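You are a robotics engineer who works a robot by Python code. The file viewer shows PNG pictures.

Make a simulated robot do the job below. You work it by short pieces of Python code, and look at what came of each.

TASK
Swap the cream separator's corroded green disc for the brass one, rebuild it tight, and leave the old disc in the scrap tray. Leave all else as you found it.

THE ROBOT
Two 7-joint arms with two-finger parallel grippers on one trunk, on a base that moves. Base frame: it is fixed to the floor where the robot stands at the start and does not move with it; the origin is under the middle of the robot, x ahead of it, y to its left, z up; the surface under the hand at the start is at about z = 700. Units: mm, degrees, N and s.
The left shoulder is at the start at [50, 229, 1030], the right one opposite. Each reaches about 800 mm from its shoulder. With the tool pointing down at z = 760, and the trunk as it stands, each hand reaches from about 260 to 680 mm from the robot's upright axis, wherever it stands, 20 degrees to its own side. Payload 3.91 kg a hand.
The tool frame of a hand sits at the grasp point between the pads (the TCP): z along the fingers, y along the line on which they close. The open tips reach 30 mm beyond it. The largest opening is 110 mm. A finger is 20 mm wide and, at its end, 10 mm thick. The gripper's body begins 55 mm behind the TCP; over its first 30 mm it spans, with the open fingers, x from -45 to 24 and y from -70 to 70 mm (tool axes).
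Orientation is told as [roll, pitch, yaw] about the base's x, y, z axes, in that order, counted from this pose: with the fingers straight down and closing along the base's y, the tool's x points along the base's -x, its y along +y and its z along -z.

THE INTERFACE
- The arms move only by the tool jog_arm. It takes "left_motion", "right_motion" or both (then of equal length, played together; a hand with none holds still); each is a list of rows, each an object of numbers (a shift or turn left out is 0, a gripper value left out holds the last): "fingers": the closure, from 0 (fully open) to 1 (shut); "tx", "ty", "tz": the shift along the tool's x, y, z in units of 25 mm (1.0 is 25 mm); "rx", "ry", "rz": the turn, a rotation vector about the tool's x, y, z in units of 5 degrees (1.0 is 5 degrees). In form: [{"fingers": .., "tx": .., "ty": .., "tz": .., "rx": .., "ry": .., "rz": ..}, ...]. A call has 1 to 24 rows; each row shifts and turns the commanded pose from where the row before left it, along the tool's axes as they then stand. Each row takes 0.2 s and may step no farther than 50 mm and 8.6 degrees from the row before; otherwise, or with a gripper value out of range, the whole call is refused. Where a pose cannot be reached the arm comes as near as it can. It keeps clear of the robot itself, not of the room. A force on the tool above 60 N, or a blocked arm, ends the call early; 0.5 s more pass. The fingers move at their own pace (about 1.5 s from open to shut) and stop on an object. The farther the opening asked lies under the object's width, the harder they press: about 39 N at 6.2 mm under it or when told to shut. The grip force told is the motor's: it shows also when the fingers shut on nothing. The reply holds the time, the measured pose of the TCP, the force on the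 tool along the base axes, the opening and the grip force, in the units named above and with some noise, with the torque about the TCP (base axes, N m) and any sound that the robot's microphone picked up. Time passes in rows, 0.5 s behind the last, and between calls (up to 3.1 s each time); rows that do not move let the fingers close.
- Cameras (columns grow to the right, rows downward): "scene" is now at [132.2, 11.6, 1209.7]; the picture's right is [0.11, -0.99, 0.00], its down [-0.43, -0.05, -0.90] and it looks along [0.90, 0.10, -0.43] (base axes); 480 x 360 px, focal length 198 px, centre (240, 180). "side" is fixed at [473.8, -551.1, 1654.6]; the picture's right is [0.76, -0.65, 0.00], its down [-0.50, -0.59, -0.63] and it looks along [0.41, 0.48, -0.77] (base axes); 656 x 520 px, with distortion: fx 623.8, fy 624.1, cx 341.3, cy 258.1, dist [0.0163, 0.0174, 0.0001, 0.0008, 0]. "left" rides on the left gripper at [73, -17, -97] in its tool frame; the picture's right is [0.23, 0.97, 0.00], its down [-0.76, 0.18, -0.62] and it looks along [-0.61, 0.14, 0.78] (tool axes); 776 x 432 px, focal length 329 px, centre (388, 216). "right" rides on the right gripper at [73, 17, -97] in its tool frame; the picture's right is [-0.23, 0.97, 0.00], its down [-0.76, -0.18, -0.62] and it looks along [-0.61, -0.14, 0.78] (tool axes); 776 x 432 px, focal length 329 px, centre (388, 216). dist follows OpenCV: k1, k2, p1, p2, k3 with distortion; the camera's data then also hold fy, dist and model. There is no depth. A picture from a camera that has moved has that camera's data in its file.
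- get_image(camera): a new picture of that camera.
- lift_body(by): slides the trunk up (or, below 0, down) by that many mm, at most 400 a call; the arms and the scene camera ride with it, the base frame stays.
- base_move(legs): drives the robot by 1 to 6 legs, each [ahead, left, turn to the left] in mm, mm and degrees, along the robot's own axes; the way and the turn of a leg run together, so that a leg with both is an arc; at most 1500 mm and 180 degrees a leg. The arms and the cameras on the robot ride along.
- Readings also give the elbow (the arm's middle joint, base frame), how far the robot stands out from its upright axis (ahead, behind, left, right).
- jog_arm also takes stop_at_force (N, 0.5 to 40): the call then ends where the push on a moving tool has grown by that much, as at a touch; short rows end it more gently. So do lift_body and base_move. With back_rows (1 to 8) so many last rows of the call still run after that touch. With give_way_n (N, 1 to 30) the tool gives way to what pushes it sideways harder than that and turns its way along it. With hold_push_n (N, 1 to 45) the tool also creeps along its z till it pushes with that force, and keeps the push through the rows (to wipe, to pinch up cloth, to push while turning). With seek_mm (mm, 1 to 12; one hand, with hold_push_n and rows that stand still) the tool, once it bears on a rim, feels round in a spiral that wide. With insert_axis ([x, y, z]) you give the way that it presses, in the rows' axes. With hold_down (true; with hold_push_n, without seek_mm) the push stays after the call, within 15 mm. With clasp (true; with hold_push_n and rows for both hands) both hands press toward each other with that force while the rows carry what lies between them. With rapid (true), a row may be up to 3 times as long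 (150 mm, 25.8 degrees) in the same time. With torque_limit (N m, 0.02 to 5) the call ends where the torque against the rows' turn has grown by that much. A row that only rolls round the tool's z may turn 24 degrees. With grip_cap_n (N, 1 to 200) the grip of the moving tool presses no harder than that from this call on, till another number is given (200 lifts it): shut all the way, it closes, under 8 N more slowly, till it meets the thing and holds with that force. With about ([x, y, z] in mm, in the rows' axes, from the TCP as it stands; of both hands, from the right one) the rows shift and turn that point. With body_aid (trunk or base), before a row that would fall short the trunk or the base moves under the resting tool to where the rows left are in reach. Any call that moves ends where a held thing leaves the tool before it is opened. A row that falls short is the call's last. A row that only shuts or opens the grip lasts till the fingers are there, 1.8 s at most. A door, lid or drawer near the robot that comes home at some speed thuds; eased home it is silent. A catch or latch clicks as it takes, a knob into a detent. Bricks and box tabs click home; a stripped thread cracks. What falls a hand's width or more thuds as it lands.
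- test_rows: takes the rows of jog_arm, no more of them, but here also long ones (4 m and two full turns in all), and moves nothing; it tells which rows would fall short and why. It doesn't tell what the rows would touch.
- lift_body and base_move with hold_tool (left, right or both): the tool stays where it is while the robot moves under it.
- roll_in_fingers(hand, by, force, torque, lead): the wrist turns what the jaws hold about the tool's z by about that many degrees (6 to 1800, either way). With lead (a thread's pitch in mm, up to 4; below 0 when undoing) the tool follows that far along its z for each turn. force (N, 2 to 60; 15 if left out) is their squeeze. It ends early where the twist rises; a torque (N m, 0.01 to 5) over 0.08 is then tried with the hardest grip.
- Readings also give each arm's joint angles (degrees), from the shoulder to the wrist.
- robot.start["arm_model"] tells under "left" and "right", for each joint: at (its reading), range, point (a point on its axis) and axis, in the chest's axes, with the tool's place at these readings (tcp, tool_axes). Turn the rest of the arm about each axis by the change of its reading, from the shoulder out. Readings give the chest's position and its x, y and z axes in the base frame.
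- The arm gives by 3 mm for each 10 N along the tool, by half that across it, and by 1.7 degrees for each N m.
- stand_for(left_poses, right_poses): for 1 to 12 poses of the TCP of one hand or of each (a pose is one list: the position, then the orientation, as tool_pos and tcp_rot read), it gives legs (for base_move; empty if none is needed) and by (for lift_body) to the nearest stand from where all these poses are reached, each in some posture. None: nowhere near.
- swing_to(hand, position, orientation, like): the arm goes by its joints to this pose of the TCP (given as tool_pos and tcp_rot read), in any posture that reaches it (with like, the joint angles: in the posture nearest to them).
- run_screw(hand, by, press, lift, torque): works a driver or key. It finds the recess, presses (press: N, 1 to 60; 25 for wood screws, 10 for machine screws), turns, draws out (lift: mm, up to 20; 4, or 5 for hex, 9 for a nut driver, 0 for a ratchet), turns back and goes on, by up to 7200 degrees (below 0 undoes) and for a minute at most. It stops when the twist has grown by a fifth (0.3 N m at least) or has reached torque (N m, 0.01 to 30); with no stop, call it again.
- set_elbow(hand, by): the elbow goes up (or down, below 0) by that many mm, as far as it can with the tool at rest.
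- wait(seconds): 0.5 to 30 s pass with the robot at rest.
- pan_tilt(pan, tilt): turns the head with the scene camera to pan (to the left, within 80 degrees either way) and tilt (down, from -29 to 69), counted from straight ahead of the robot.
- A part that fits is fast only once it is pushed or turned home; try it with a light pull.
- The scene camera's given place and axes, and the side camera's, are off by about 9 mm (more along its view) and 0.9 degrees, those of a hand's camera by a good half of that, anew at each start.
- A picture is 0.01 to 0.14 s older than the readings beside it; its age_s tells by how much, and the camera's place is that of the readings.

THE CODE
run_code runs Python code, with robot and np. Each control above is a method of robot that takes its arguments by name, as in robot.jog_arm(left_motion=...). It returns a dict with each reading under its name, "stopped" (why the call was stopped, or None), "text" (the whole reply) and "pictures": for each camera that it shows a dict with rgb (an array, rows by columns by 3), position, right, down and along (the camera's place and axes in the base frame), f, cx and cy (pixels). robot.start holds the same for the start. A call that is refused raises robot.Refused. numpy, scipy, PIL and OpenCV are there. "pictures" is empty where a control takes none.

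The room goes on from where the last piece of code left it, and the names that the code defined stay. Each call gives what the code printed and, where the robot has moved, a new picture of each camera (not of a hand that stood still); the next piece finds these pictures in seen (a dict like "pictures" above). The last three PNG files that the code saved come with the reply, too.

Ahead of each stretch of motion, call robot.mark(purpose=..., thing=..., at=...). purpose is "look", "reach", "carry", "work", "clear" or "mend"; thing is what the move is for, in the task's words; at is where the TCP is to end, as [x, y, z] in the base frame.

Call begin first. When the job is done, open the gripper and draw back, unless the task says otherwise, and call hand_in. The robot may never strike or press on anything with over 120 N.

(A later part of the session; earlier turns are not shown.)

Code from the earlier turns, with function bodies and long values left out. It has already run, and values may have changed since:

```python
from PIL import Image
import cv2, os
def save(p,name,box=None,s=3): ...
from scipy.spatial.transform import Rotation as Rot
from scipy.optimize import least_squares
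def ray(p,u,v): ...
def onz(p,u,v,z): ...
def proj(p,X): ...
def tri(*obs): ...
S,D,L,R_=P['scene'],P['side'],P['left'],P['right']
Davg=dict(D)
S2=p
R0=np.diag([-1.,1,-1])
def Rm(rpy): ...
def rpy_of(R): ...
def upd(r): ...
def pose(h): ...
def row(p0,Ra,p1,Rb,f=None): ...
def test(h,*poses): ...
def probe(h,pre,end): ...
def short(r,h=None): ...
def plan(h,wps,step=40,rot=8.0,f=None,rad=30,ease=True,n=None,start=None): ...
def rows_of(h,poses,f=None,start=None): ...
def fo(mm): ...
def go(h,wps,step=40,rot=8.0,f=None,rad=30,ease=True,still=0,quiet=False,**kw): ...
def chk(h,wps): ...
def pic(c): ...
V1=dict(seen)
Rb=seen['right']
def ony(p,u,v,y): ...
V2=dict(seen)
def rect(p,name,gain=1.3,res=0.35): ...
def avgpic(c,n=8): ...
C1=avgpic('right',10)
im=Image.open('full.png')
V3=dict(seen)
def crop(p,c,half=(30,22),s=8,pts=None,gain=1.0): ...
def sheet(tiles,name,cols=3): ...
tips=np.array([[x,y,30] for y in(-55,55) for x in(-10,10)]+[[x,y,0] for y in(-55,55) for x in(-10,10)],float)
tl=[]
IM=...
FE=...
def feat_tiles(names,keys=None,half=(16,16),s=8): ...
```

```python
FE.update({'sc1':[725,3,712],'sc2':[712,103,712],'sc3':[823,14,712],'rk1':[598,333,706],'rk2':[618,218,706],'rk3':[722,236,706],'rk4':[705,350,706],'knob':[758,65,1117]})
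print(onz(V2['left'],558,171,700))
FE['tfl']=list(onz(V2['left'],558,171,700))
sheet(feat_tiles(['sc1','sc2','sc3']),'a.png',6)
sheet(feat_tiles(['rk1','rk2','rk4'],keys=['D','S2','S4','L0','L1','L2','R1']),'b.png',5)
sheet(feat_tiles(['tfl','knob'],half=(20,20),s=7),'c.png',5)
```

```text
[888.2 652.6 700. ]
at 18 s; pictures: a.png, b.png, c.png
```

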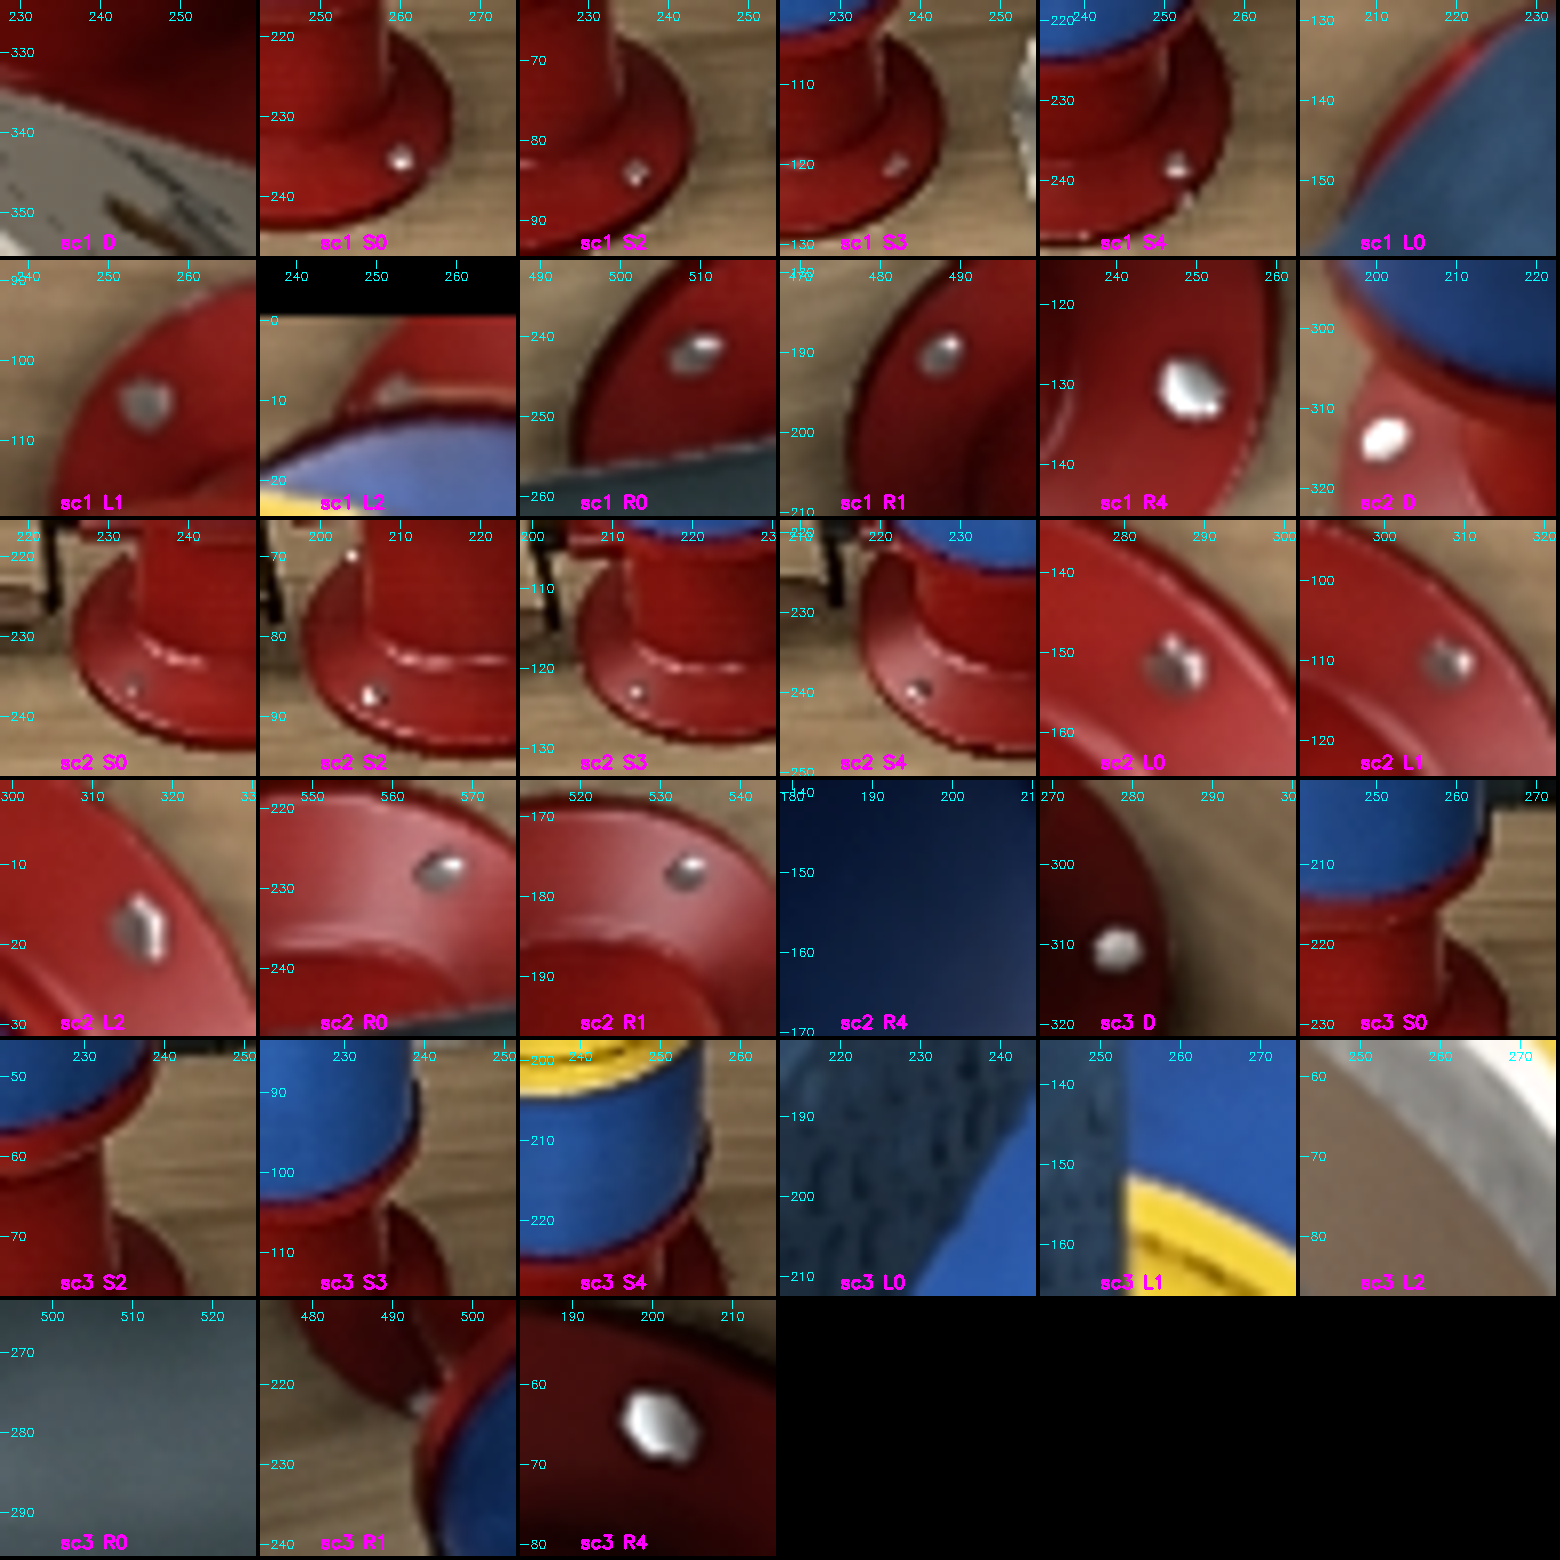

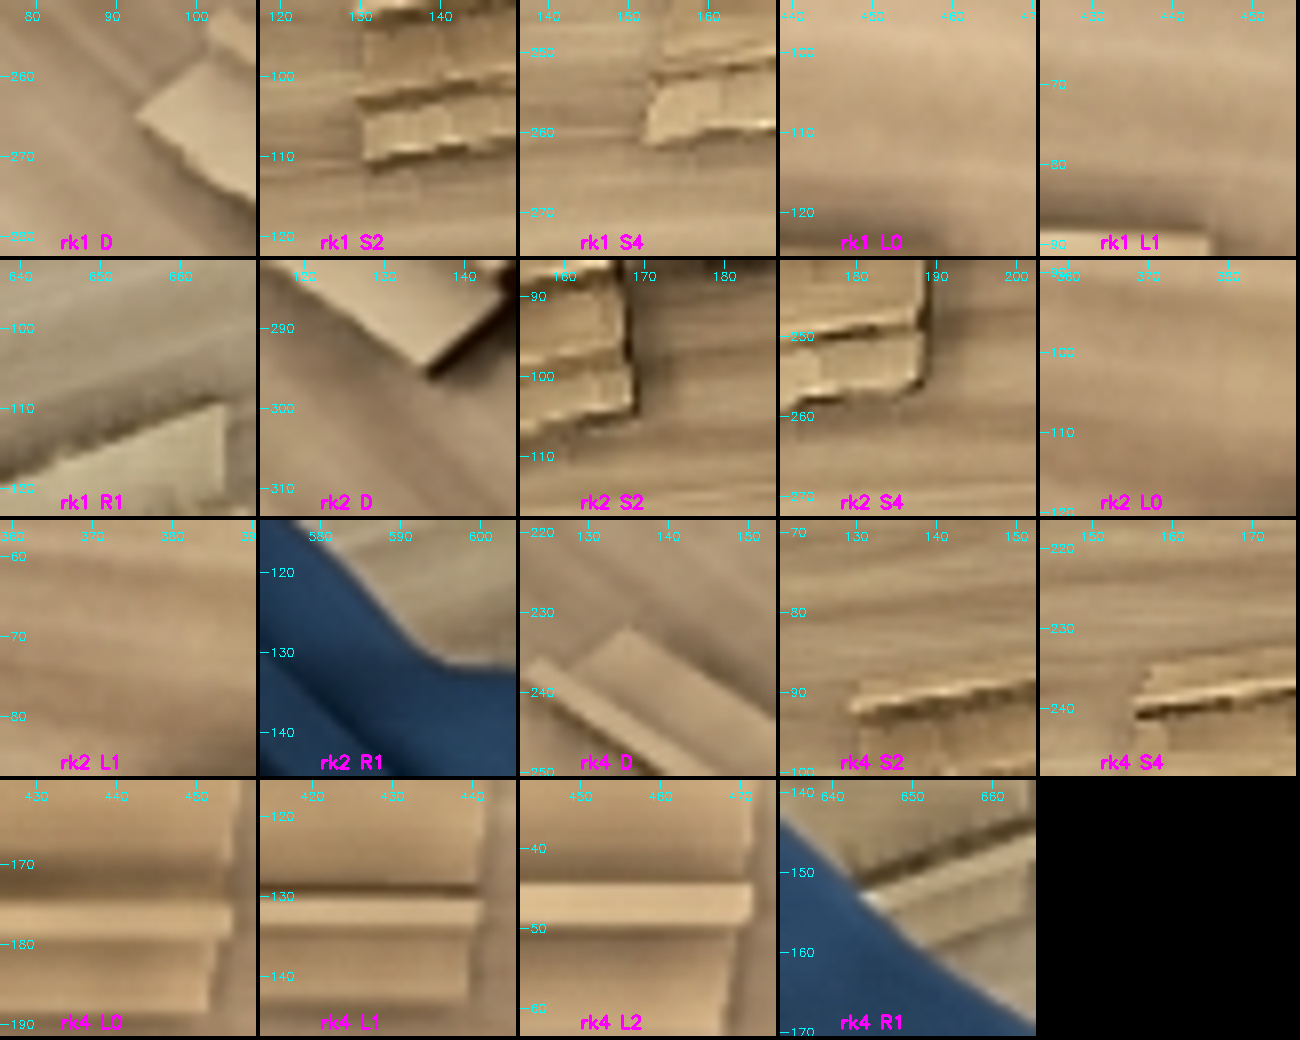

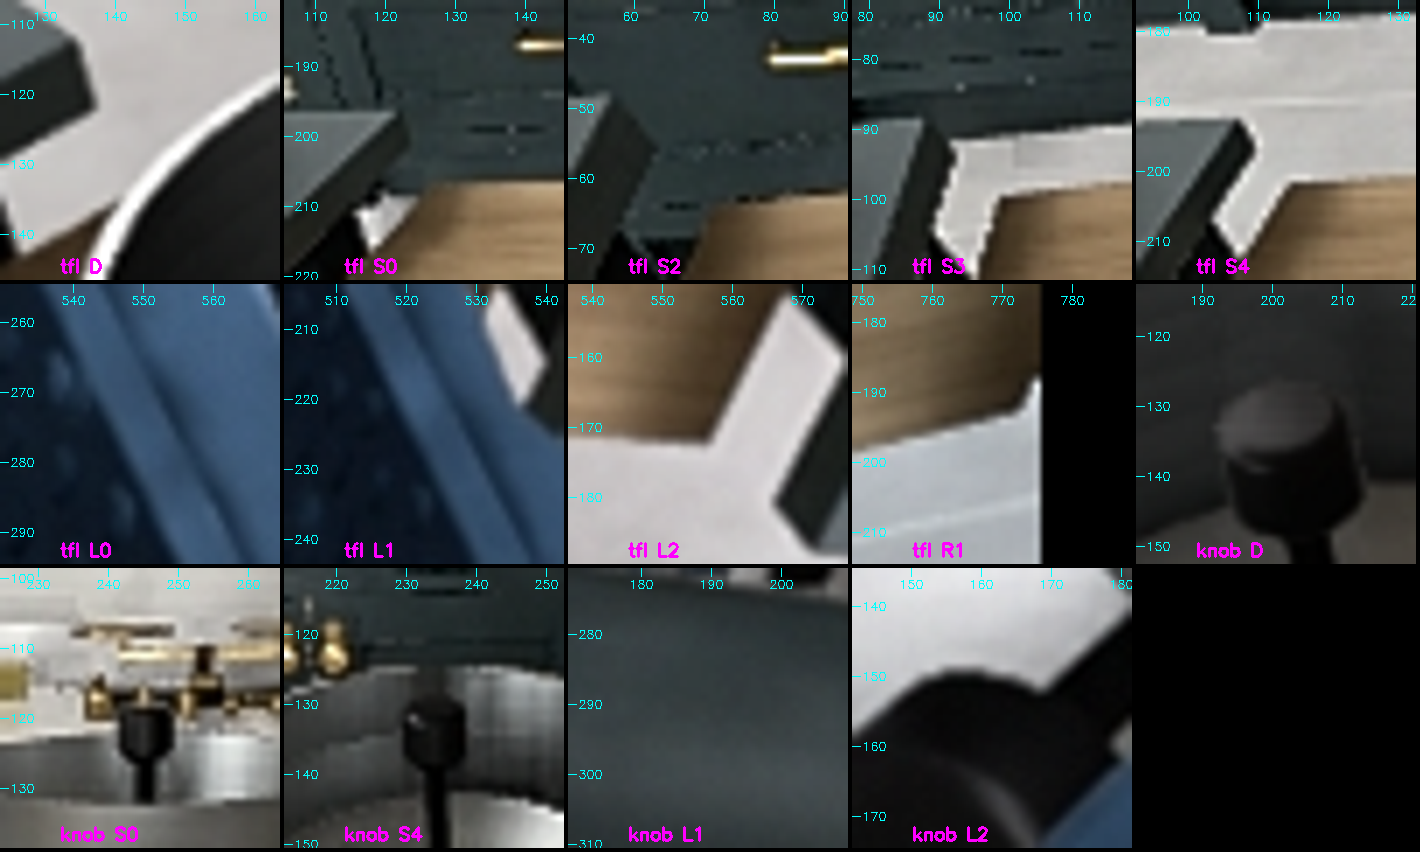

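```python
OB={'puck':dict(D=(148.2,467.4),S0=(294.8,293.6),S2=(269.2,132.8),S3=(263.8,164.6),S4=(282.4,308.0),R0=(443.7,144.4),R1=(431.6,102.9),R3=(304.4,73.9)),
'brass':dict(D=(42.1,344.9),S0=(183.8,286.3),S2=(164.0,135.6),S3=(180.9,168.9),S4=(177.8,308.1),R0=(682.2,83.9),R1=(608.5,51.0),R3=(128.9,108.6)),
'cbn':dict(D=(201.5,432.2),S0=(288.6,269.3),S2=(264.4,113.6),S3=(259.8,146.7),S4=(277.9,277.3),L0=(139,30.5),L1=(199.5,11.7),R0=(452,189),R1=(439,143.2),R3=(290.7,3.9)),
'ctl':dict(D=(192,324.3),S0=(291.7,186.7),S2=(272.1,4.6),S3=(264.4,77.6),S4=(283.8,213.5),R1=(468.5,244.8)),
'tnr':dict(S2=(439.5,153.8),S3=(398.3,182.2),R0=(138.3,159),R1=(189,117.5),R3=(582,99.7)),
'tfr':dict(D=(573.5,441),S4=(355,190.8),L1=(41,185.5)),
'sc1':dict(S0=(260,235.3),S2=(235.8,84),S3=(231.7,120),S4=(251.4,238),L1=(254.6,105.5),R0=(509.4,242.3),R1=(487.5,190.3),R4=(249.3,130.7)),
'sc2':dict(D=(201,313.8),S0=(233.2,236.3),S2=(206.6,87.2),S3=(213,122.8),S4=(224.8,239.6),L0=(286.3,151.5),L1=(308,110.3),L2=(316,18.2),R0=(565.7,227.6),R1=(533,177)),
'sc3':dict(D=(278.2,310.7),R4=(201,65.2)),
'rk1':dict(D=(92.3,265),S2=(130.3,110.3),S4=(152,261.3),L1=(444.8,88.8),R1=(665.7,109.3)),
'rk4':dict(D=(135.3,232),L0=(451.5,188.5),L1=(439.2,143),S4=(157.5,234.7)),
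'tfl':dict(S0=(126.5,206.8),S2=(71,64),S3=(99,99.7),S4=(114.3,201.8),L2=(556.8,172.3),R1=(772.5,192.5)),
'knob':dict(D=(200.8,132),S0=(245.3,119.3),S4=(233.8,131))}
FING={'L':[((-1,-55),(253.7,168)),((1,-55),(252.8,133.3)),((-1,55),(484.8,216)),((1,55),(501.6,184.4))],
      'R':[((-1,-55),(292.3,198.5)),((1,-55),(274.5,164)),((-1,55),(535.8,150)),((1,55),(537.8,106))]}
def nrm(v): v=np.array(v,float);return v/np.linalg.norm(v)
TC={'L':dict(position=np.array([73.,-17,-97]),right=nrm([.2255,.9742,0]),down=nrm([-.762,.1765,-.623]),along=nrm([-.6066,.1405,.7825]),f=329.4,cx=388,cy=216),
    'R':dict(position=np.array([73.,17,-97]),right=nrm([-.2255,.9742,0]),down=nrm([-.762,-.1765,-.623]),along=nrm([-.6066,-.1405,.7825]),f=329.4,cx=388,cy=216)}
def corr(p,c,extra=None):
    A=np.stack([p['right'],p['down'],p['along']],1).astype(float)
    q=dict(p);q['position']=p['position']+A@c[:3]
    B=A@Rot.from_rotvec(c[3:6],degrees=True).as_matrix()
    if extra is not None:
        q['position']=q['position']+extra[:3];B=Rot.from_rotvec(extra[3:],degrees=True).as_matrix()@B
    q['right'],q['down'],q['along']=B.T
    q['cx']=p['cx']-.5;q['cy']=p['cy']-.5
    return q
def BA(verbose=True):
    names=list(OB);cams='DSLR';keys=[k for k in IM if k!='D']
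    def unpack(x):
        C={c:x[6*i:6*i+6] for i,c in enumerate(cams)};o=24
        E={k:x[o+6*i:o+6*i+6] for i,k in enumerate(keys)};o+=6*len(keys)
        X={n:x[o+3*i:o+3*i+3] for i,n in enumerate(names)};return C,E,X,x[-2:]
    def res(x,show=False):
        C,E,X,w=unpack(x);r=[]
        Q={k:corr(p,C[k[0]],E.get(k)) for k,p in IM.items()}
        for n in names:
            for k,uv in OB[n].items():
                e=proj(Q[k],X[n])[0]-uv;r+=list(e/.5)
                if show and np.abs(e).max()>1: print(n,k,e)
        for c in 'LR':
            q=corr(TC[c],C[c])
            for (sx,y),uv in FING[c]:
                e=proj(q,[sx*w[0],y,w[1]])[0]-uv;r+=list(e/1.0)
                if show: print(c,e)
        for c in cams: r+=list(C[c][:3]/(7 if c in 'DS' else 4))+list(C[c][3:]/(.7 if c in 'DS' else .45))
        for k in keys: r+=list(E[k][:3]/1.2)+list(E[k][3:]/.12)
        r+=[(w[0]-10)/1,(w[1]-30)/1.5,(X['tnr'][2]-X['tfr'][2])/1,(X['tfl'][2]-X['tfr'][2])/1,(X['sc1'][2]-X['sc2'][2])/.5,(X['sc3'][2]-X['sc2'][2])/.5]
        return np.array(r)
    x0=np.concatenate([np.zeros(24+6*len(keys))]+[FE[n] for n in names]+[[10,30]])
    s=least_squares(res,x0,loss='soft_l1',f_scale=2)
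    C,E,X,w=unpack(s.x)
    if verbose:
        res(s.x,True);print(s.cost,w)
        for c in cams: print(c,np.round(C[c],2).tolist())
        for n in names: print(n,X[n])
    return C,E,X
CC,EE,XX=BA()
CN={'side':'D','scene':'S','left':'L','right':'R'}
def cal(p,c): return corr(p,CC[CN[c]])
print((XX['sc2']+XX['sc3'])/2)
```

```text
sc1 S3 [5.2 0.1]
L [0.1 3.1]
L [-0.  -0.7]
L [ 0.2 -0.6]
L [-0.2 -0.4]
R [-0.6 -0.8]
R [-0.1 -0.5]
R [-0.2 -0. ]
R [0.1 1.4]
44.55972780917824 [ 9.3 29.6]
D [6.84, 2.92, -0.2, 0.58, -0.04, 0.08]
S [3.86, -2.16, -2.37, 0.69, -0.31, 1.1]
L [4.87, -2.09, -2.37, 0.43, -0.36, -0.11]
R [-6.89, 4.72, 4.97, -0.04, 0.05, -0.06]
puck [491.9 -89.1 719. ]
brass [461.3 197.9 750. ]
cbn [585.6 -84.6 700.9]
ctl [628.  -78.1 963.3]
tnr [ 419.8 -558.5  698.6]
tfr [1028.4 -482.1  698.7]
sc1 [719.7   5.6 712.6]
sc2 [706.6 104.1 712.4]
sc3 [818.4  18.5 712.4]
rk1 [610.8 348.3 704.5]
rk4 [718.3 373.7 702.2]
tfl [884.2 650.7 698.8]
knob [ 763.8   61.6 1125.5]
[762.5  61.3 712.4]
at 18 s; pictures: none, as the robot has not moved
```

```python
AX=np.array([762.8,61.4])
def circ(c,r,z,n=90): 
    a=np.linspace(0,2*np.pi,n,endpoint=False);return np.stack([c[0]+r*np.cos(a),c[1]+r*np.sin(a),np.full(n,float(z))],1)
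def over(q,box,s,curves,name=None,gain=1.0,dots=True):
    im=Image.fromarray(np.clip(q['rgb']*float(gain),0,255).astype(np.uint8)).crop(box);a=np.array(im.resize((int(im.width*s),int(im.height*s)),Image.BICUBIC))
    cols=[(255,0,255),(0,255,0),(0,255,255),(255,128,0),(255,255,255),(255,0,0)]
    for i,cv in enumerate(curves):
        for u,v in proj(q,cv):
            if abs(u)<5000 and abs(v)<5000: cv2.circle(a,(int((u-box[0]+.5)*s),int((v-box[1]+.5)*s)),1,cols[i%6],-1)
    for x in range((box[0]//20+1)*20,box[2],20):
        X=int((x-box[0]+.5)*s);cv2.line(a,(X,0),(X,8),(0,255,255),1);cv2.putText(a,str(x),(X-12,20),0,.4,(0,255,255),1)
    for y in range((box[1]//20+1)*20,box[3],20):
        Y=int((y-box[1]+.5)*s);cv2.line(a,(0,Y),(8,Y),(0,255,255),1);cv2.putText(a,str(y),(10,Y+4),0,.4,(0,255,255),1)
    if name: Image.fromarray(a).save(name)
    return a
def fitcirc(obs,c0,r0,z0,fix=()):
    # obs: list of (cam,[(u,v)..])
    x0=np.array([c0[0],c0[1],r0,z0],float)
    def res(x):
        r=[]
        for q,pts in obs:
            cv=proj(q,circ(x[:2],x[2],x[3],1440))
            for u in pts:
                i=np.argmin(np.linalg.norm(cv-u,axis=1));t=cv[(i+1)%1440]-cv[i-1];t/=np.linalg.norm(t)
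                d=np.array(u)-cv[i];r.append(d[0]*t[1]-d[1]*t[0])
        return np.array(r+[(x[k]-x0[k])*100 for k in fix])
    s=least_squares(res,x0,diff_step=1e-4);return s.x,np.abs(s.fun).max()
Dc=cal(Davg,'side');L2c=cal(V2['left'],'left');R4c=cal(C1,'right');S0c=cal(S,'scene');S4c=cal(V2['scene'],'scene')
x,e=fitcirc([(Dc,[(134,155),(215,104.5),(272,150),(197,195),(160,120),(250,113)]),(L2c,[(27,95),(100,26),(200,32),(290,170),(240,242),(55,180)])],AX,92,1090);print(x,e)
cs=[circ(AX,x[2],x[3]),circ(AX,83,1040),circ(AX,69,965),circ(AX,68,920),circ(AX,69,800),circ(AX,45,968)]
over(Dc,(120,90,300,360),5,cs,'a.png',1.3)
over(R4c,(0,30,280,432),3.2,cs,'b.png',1.3)
over(S0c,(195,110,290,250),9,cs,'c.png',1.2)
```

```text
[ 765.1   62.3   95.6 1101.1] 12.3318800004298
at 18 s; pictures: a.png, b.png, c.png
```

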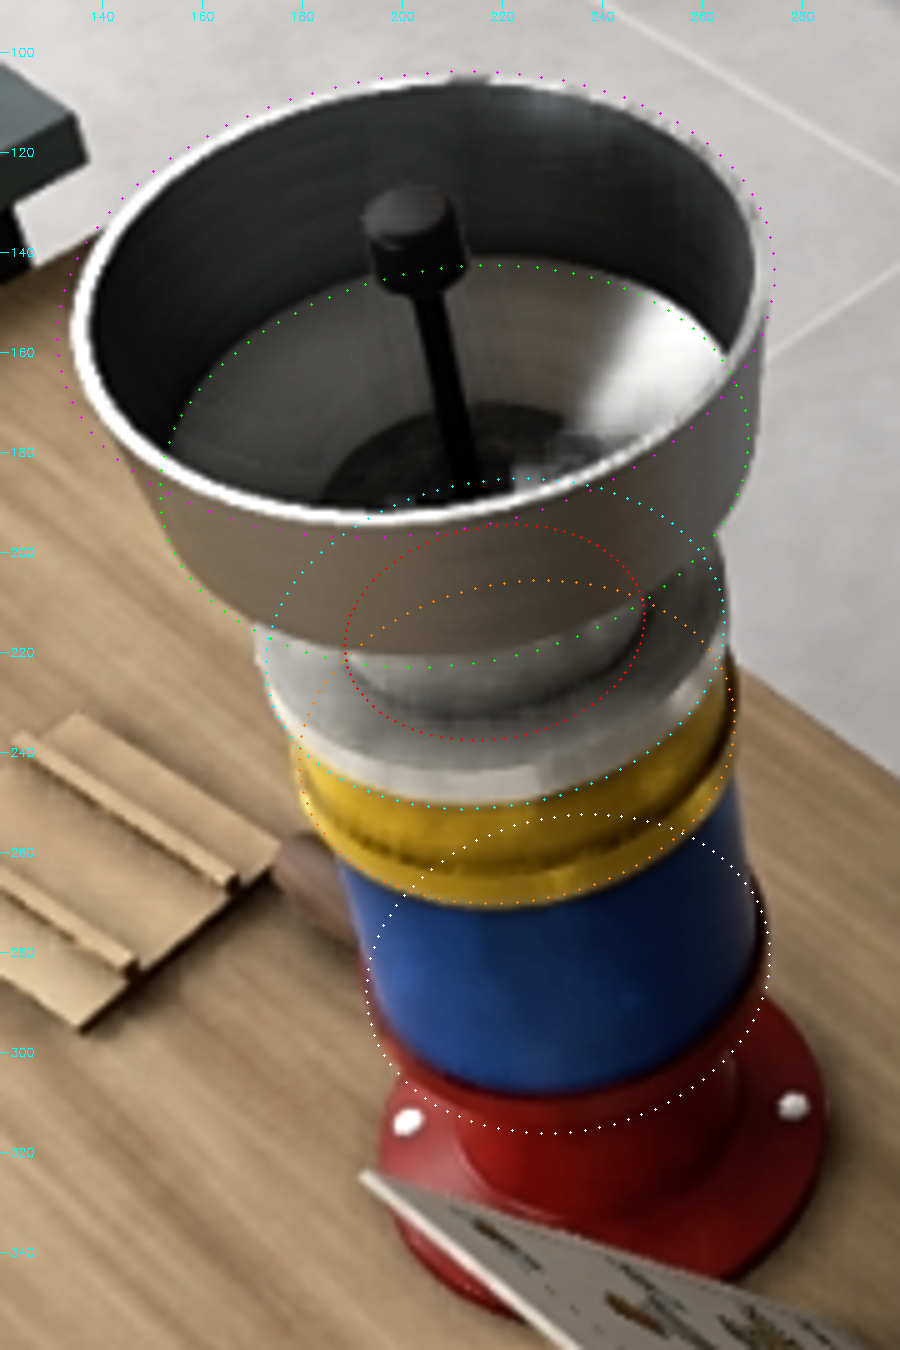

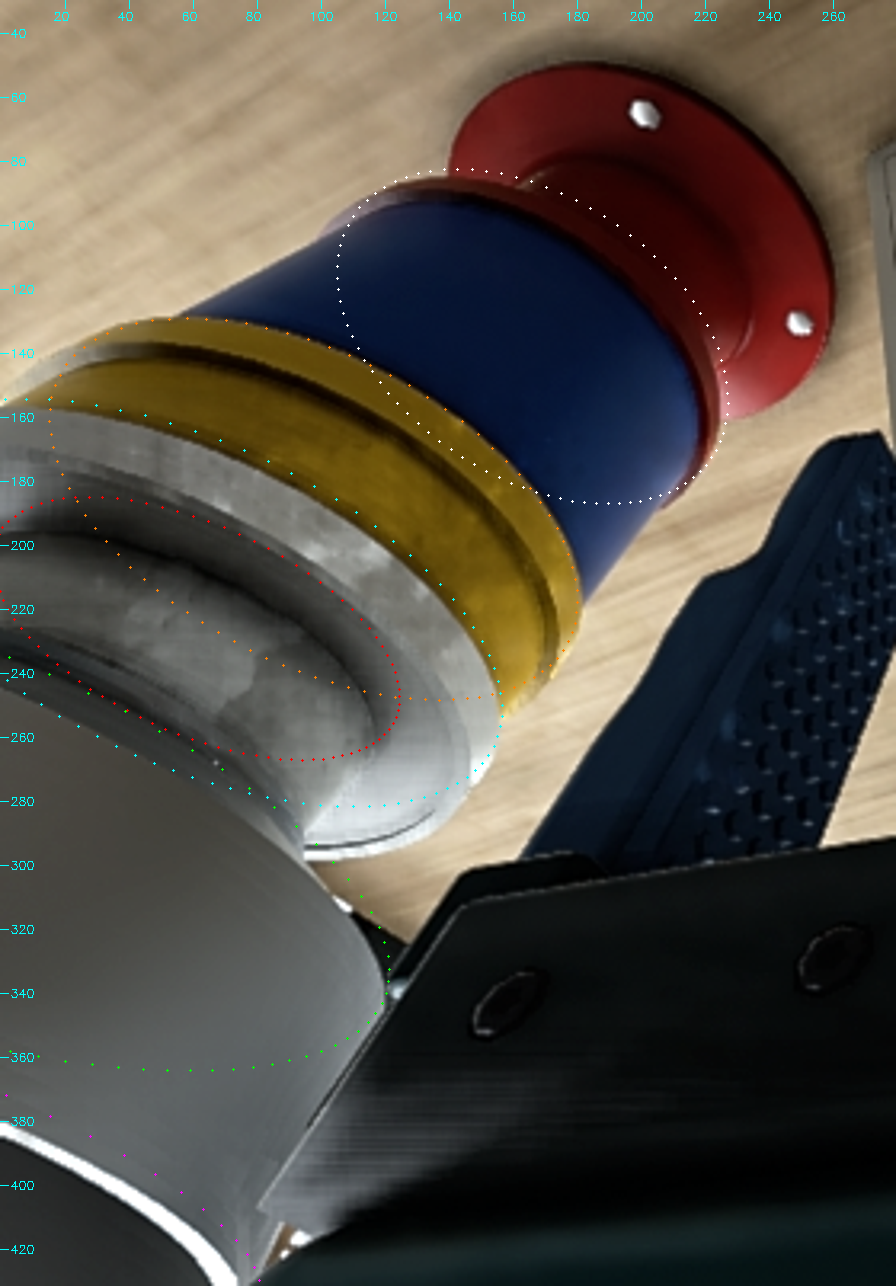

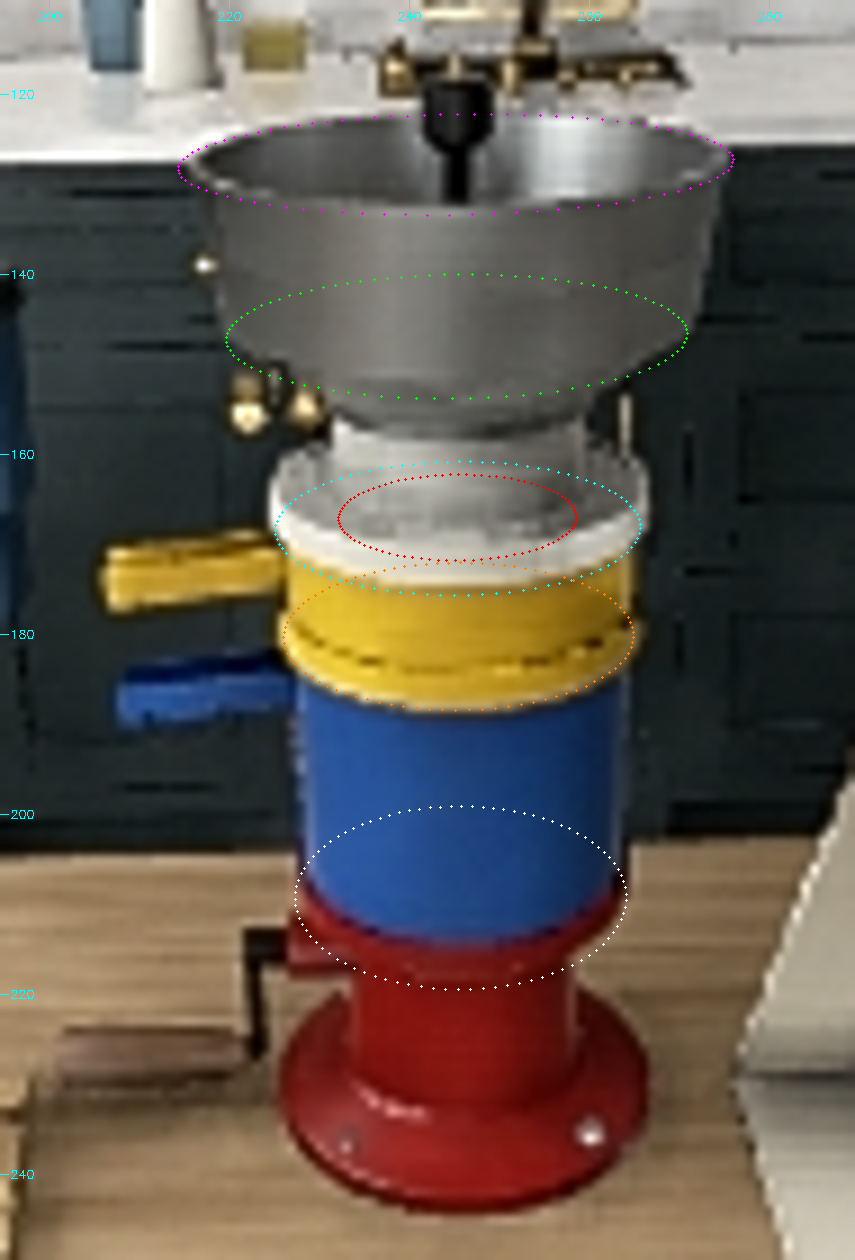

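```python
from scipy.ndimage import map_coordinates, gaussian_filter
def edgepts(q,cv,w=3,thr=4,sign=0,mask=None):
    g=gaussian_filter(q['rgb'].astype(float),(0.7,0.7,0));uv=proj(q,cv);out=[]
    H,W=g.shape[:2];ss=np.arange(-w,w+.01,.25);cen=uv.mean(0)
    for i in range(len(uv)):
        t=uv[(i+1)%len(uv)]-uv[i-1];n=np.array([t[1],-t[0]]);n/=np.linalg.norm(n)
        if n@(uv[i]-cen)<0:n=-n
        u=uv[i]
        if not(w+1<u[0]<W-w-2 and w+1<u[1]<H-w-2):continue
        if mask is not None and not mask(i,u): continue
        P_=u+ss[:,None]*n
        v=np.stack([map_coordinates(g[...,k],[P_[:,1],P_[:,0]],order=1) for k in range(3)],1)
        d=(v[4:]-v[:-4]);m=np.linalg.norm(d,axis=1) if sign==0 else sign*d.mean(1)*1.7
        j=np.argmax(m)
        if m[j]>thr and 0<j<len(m)-1: out.append(P_[j+2])
    return out
def fitc(obs,x0,fix=(),loss=0.7):
    x0=np.array(x0,float)
    def res(x):
        r=[]
        for q,pts in obs:
            if len(pts)==0: continue
            pts=np.array(pts);cv=proj(q,circ(x[:2],x[2],x[3],720))
            i=np.argmin(((cv[None]-pts[:,None])**2).sum(2),1);t=cv[(i+1)%720]-cv[i-1];t/=np.linalg.norm(t,axis=1)[:,None]
            d=pts-cv[i];r+=list(d[:,0]*t[:,1]-d[:,1]*t[:,0])
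        return np.array(r)
    free=[k for k in range(4) if k not in fix]
    def f(y): x=x0.copy();x[free]+=y;return res(x)
    s=least_squares(f,np.zeros(len(free)),loss='cauchy',f_scale=loss,jac=lambda y:np.stack([(f(y+.05*e)-f(y-.05*e))/.1 for e in np.eye(len(free))],1))
    x=x0.copy();x[free]+=s.x;return x,round(float(np.median(np.abs(s.fun))),2),len(s.fun)
def autofit(cams,x0,fix=(),w=(4,2.5,2),arcs=None,sign=0):
    x=np.array(x0,float)
    for ww in w:
        obs=[]
        for j,q in enumerate(cams):
            m=None
            if arcs and arcs[j]:
                a0,a1=arcs[j]; m=lambda i,u,a0=a0,a1=a1:((i*3-a0)%360)<=((a1-a0)%360)
            obs.append((q,edgepts(q,circ(x[:2],x[2],x[3],120),ww,sign=sign,mask=m)))
        x,e,n=fitc(obs,x,fix)
    return x,e,n
print('rim',autofit([Dc,L2c,S0c,S4c,R4c],[*AX,92.5,1103]))
print('rimL',autofit([L2c],[*AX,92.5,1103],fix=(3,)))
x=autofit([Dc,L2c,S0c,S4c,R4c],[*AX,92.5,1103])[0]
cs=[circ(x[:2],x[2],x[3]),circ(AX,83,1043),circ(AX,70,980),circ(AX,69,921),circ(AX,66,820),circ(AX,44,980),circ(AX,11,1125),circ(AX,11,1105),circ(AX,40,1015)]
over(L2c,(0,0,400,260),3.5,cs,'a.png',1.3)
over(S4c,(180,110,290,255),9,cs,'b.png',1.2)
```

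```text
rim (array([ 764.8,   59.3,   91.8, 1102.4]), 0.33, 371)
rimL (array([ 764.2,   59.8,   91.7, 1103. ]), 0.41, 73)
at 18 s; pictures: a.png, b.png
```

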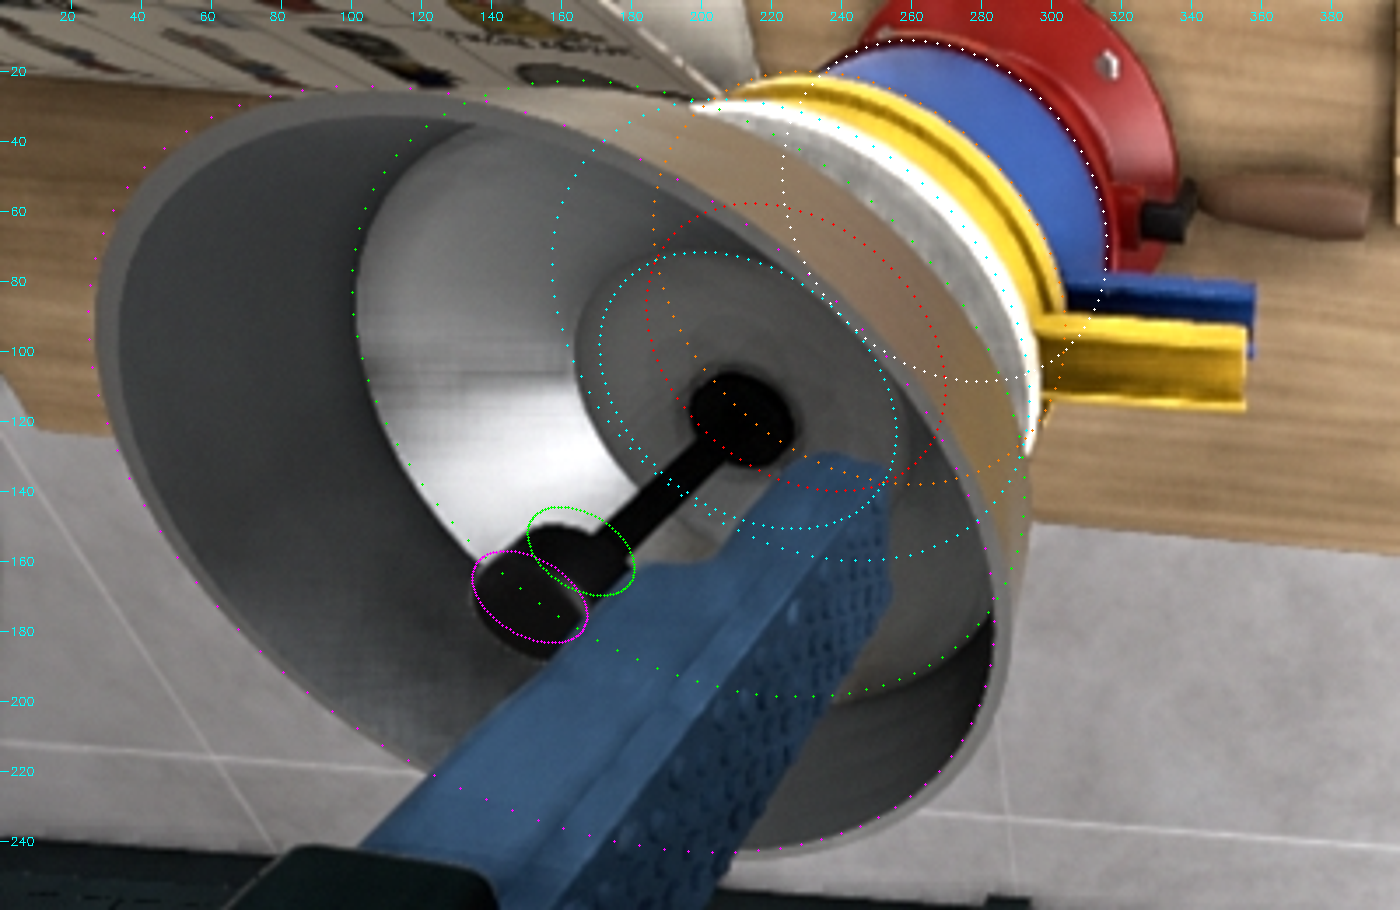

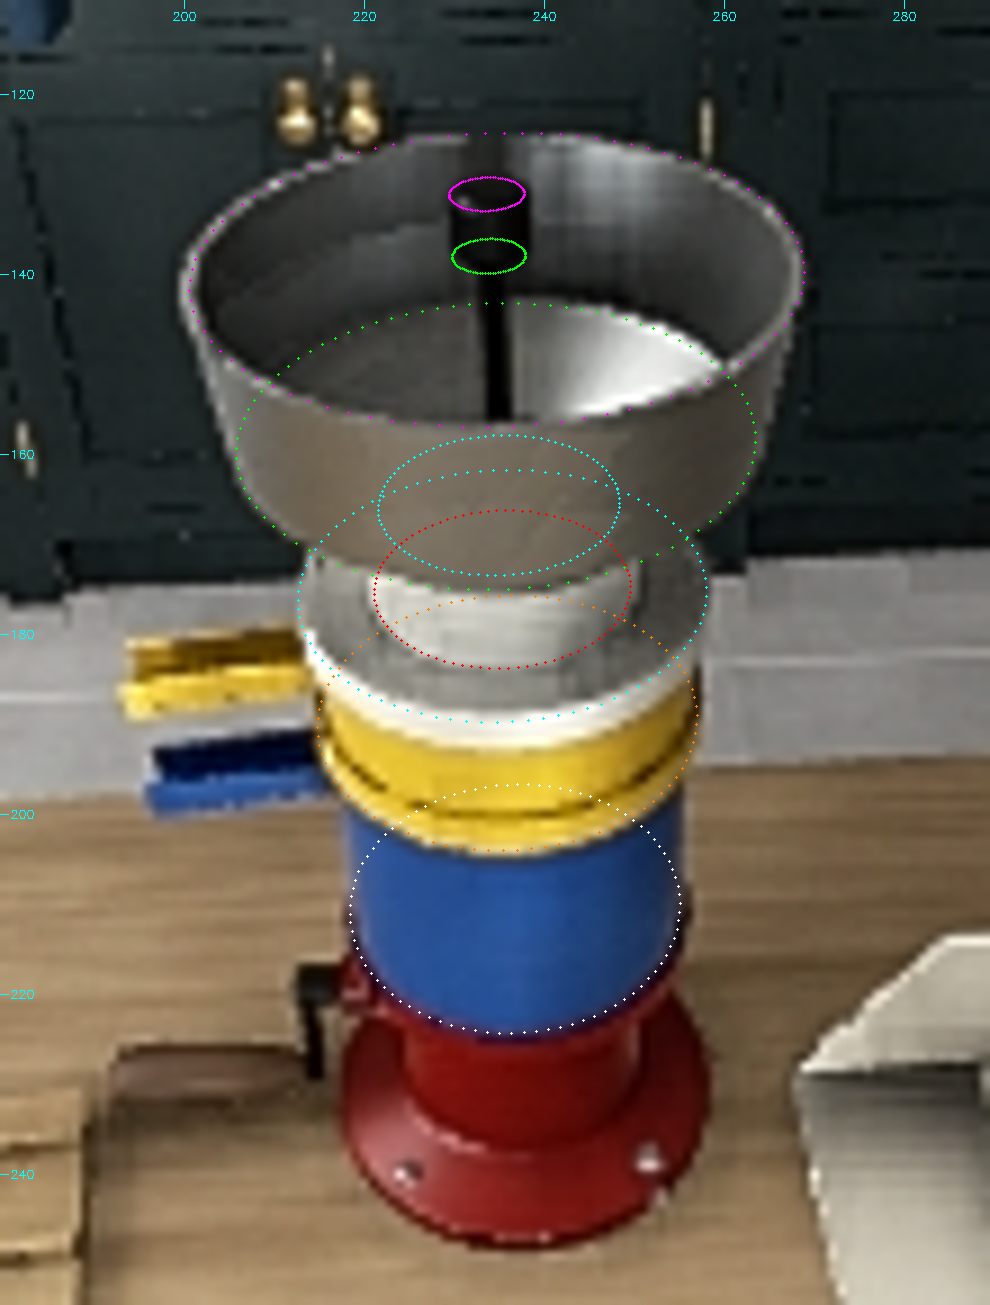

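```python
BC=np.array([764.5,59.5])
print('inner top',autofit([L2c],[*BC,88,1102.5],fix=(3,),w=(2,1.5)))
print('inner kink',autofit([Dc,L2c,S4c],[*BC,81,1045],w=(4,2.5,2),fix=(0,1),arcs=[(20,130),(280,40),(300,60)]))
print('outer kink',autofit([Dc,S0c,S4c,R4c],[*BC,84,1043],w=(3,2.5,2),fix=(0,1),arcs=[(180,310),(100,140),(110,250),(240,275)]))
print('floor',autofit([Dc,L2c],[*BC,45,1015],w=(4,2.5,2),fix=(0,1),arcs=[(30,100),(220,20)]))
L1c=cal(V1['left'],'left');L0c=cal(L,'left');S3c=cal(V1['scene'],'scene')
sheet([crop(L1c,(412,116),(45,35),8),crop(Dc,(135,264),(45,35),8),crop(L2c,(436,35),(45,35),8),crop(L0c,(418,157),(45,35),8)],'a.png',2)
print('side table corner',tri((Dc,134.5,112.5),(S4c,107,192.5),(S3c,87.5,88.5),(S0c,121.5,196.5)))
print(tri((Dc,137,122),(S4c,109.5,197)))
```

```text
inner top (array([ 766.2,   61.4,   89.3, 1102.5]), 0.19, 57)
inner kink (array([ 764.5,   59.5,   84.6, 1041.8]), 0.26, 91)
outer kink (array([ 764.5,   59.5,   83.6, 1043.8]), 0.68, 107)
floor (array([ 764.5,   59.5,   41.9, 1021.8]), 0.4, 59)
side table corner (array([889.4, 665.3, 752.7]), [2.5, 0.7, 2.2, 1.2])
(array([888.1, 663.8, 724.9]), [0.9, 0.9])
at 18 s; pictures: a.png
```

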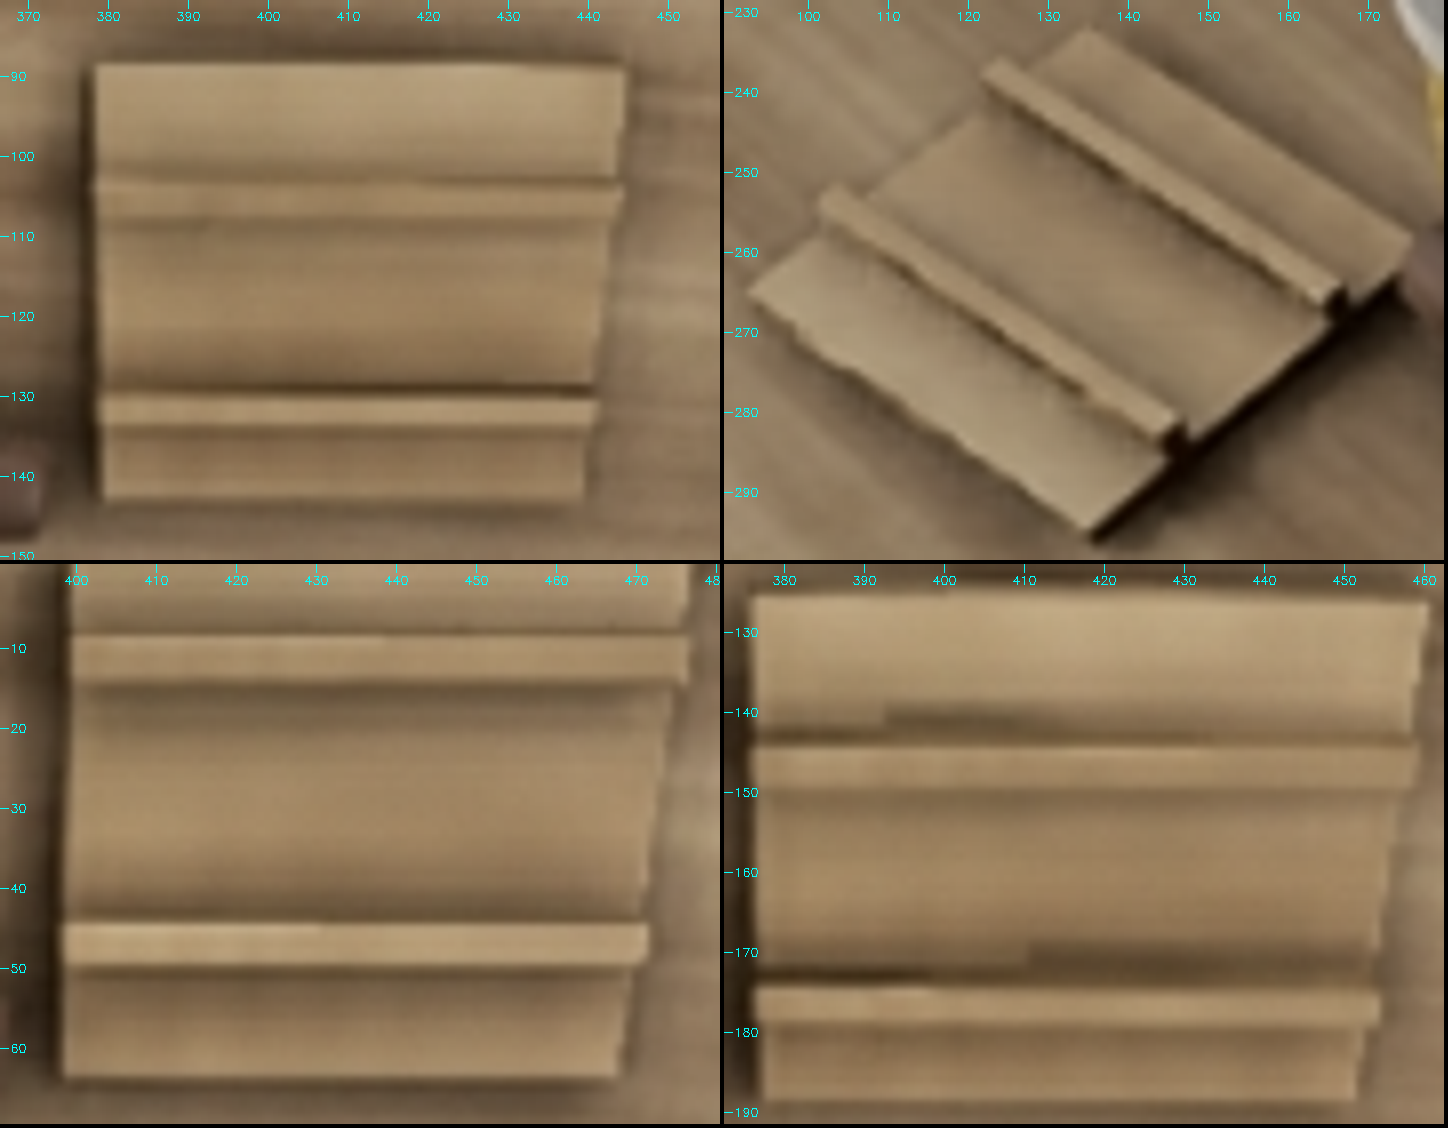

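```python
rl=[tri((L1c,378.3,105.3),(L2c,399.3,11.2),(L0c,375.8,146.7),(Dc,145.5,282)),tri((L1c,444,105.5),(L2c,476.3,11.4),(L0c,459,147),(Dc,103,253)),
tri((L1c,378.7,131.7),(L2c,398.3,47),(L0c,376.3,176.5),(Dc,165.5,265)),tri((L1c,441,132),(L2c,471.3,47),(L0c,454.5,176.8),(Dc,123,236.8))]
for a in rl: print(a)
RACK=np.mean([a[0] for a in rl],0);print(RACK)
def aim(az,el,top=True):
    R=Rot.from_euler('z',az,degrees=True).as_matrix()@Rot.from_euler('y',-(90+el),degrees=True).as_matrix()@Rot.from_euler('z',180 if top else 0,degrees=True).as_matrix()@R0
    return list(rpy_of(R))
def pol(c,r,az): return [c[0]+r*np.cos(np.radians(az)),c[1]+r*np.sin(np.radians(az))]
wr=[[620,-215,1100]+aim(15,-45),[490,-170,1010]+aim(35,8)]
chk('right',wr)
gb=pol(BC,89.2,120)+[1096,-7.5,0,30]
def back(g,d): 
    return list(np.array(g[:3])-d*Rm(g[3:6])[:,2])+list(g[3:6])
print(gb,back(gb,65))
chk('left',[back(gb,65),gb,[gb[0],gb[1],gb[2]+70]+gb[3:],[560,400,1100,-7.5,0,55],pol([470,440],89,165)+[790,-7.5,0,75]])
```

```text
(array([666.3, 234. , 714.6]), [1.8, 0.7, 1.3, 0.3])
(array([639.1, 355.3, 712.2]), [1.9, 0.8, 1.7, 0.6])
(array([716.9, 245.5, 715. ]), [1.1, 1.0, 0.8, 0.3])
(array([689.5, 366.6, 714. ]), [1.0, 0.5, 1.0, 0.3])
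[678.  300.4 714. ]
right hand would fall short: row 2 (row 2: joint 4 at its end (1 is at the shoulder); short by 119.0 mm and 40.0 degrees; another posture of the arm reaches the last pose; with body_aid the robot looks for a place from which the rows are in reach)
[np.float64(719.9), np.float64(136.74946601757193), 1096, -7.5, 0, 30] [np.float64(715.6578987528483), np.float64(144.09700090848995), np.float64(1160.4439159892977), -7.5, 0, 30]
every row is in reach
at 18 s; pictures: scene, side
```

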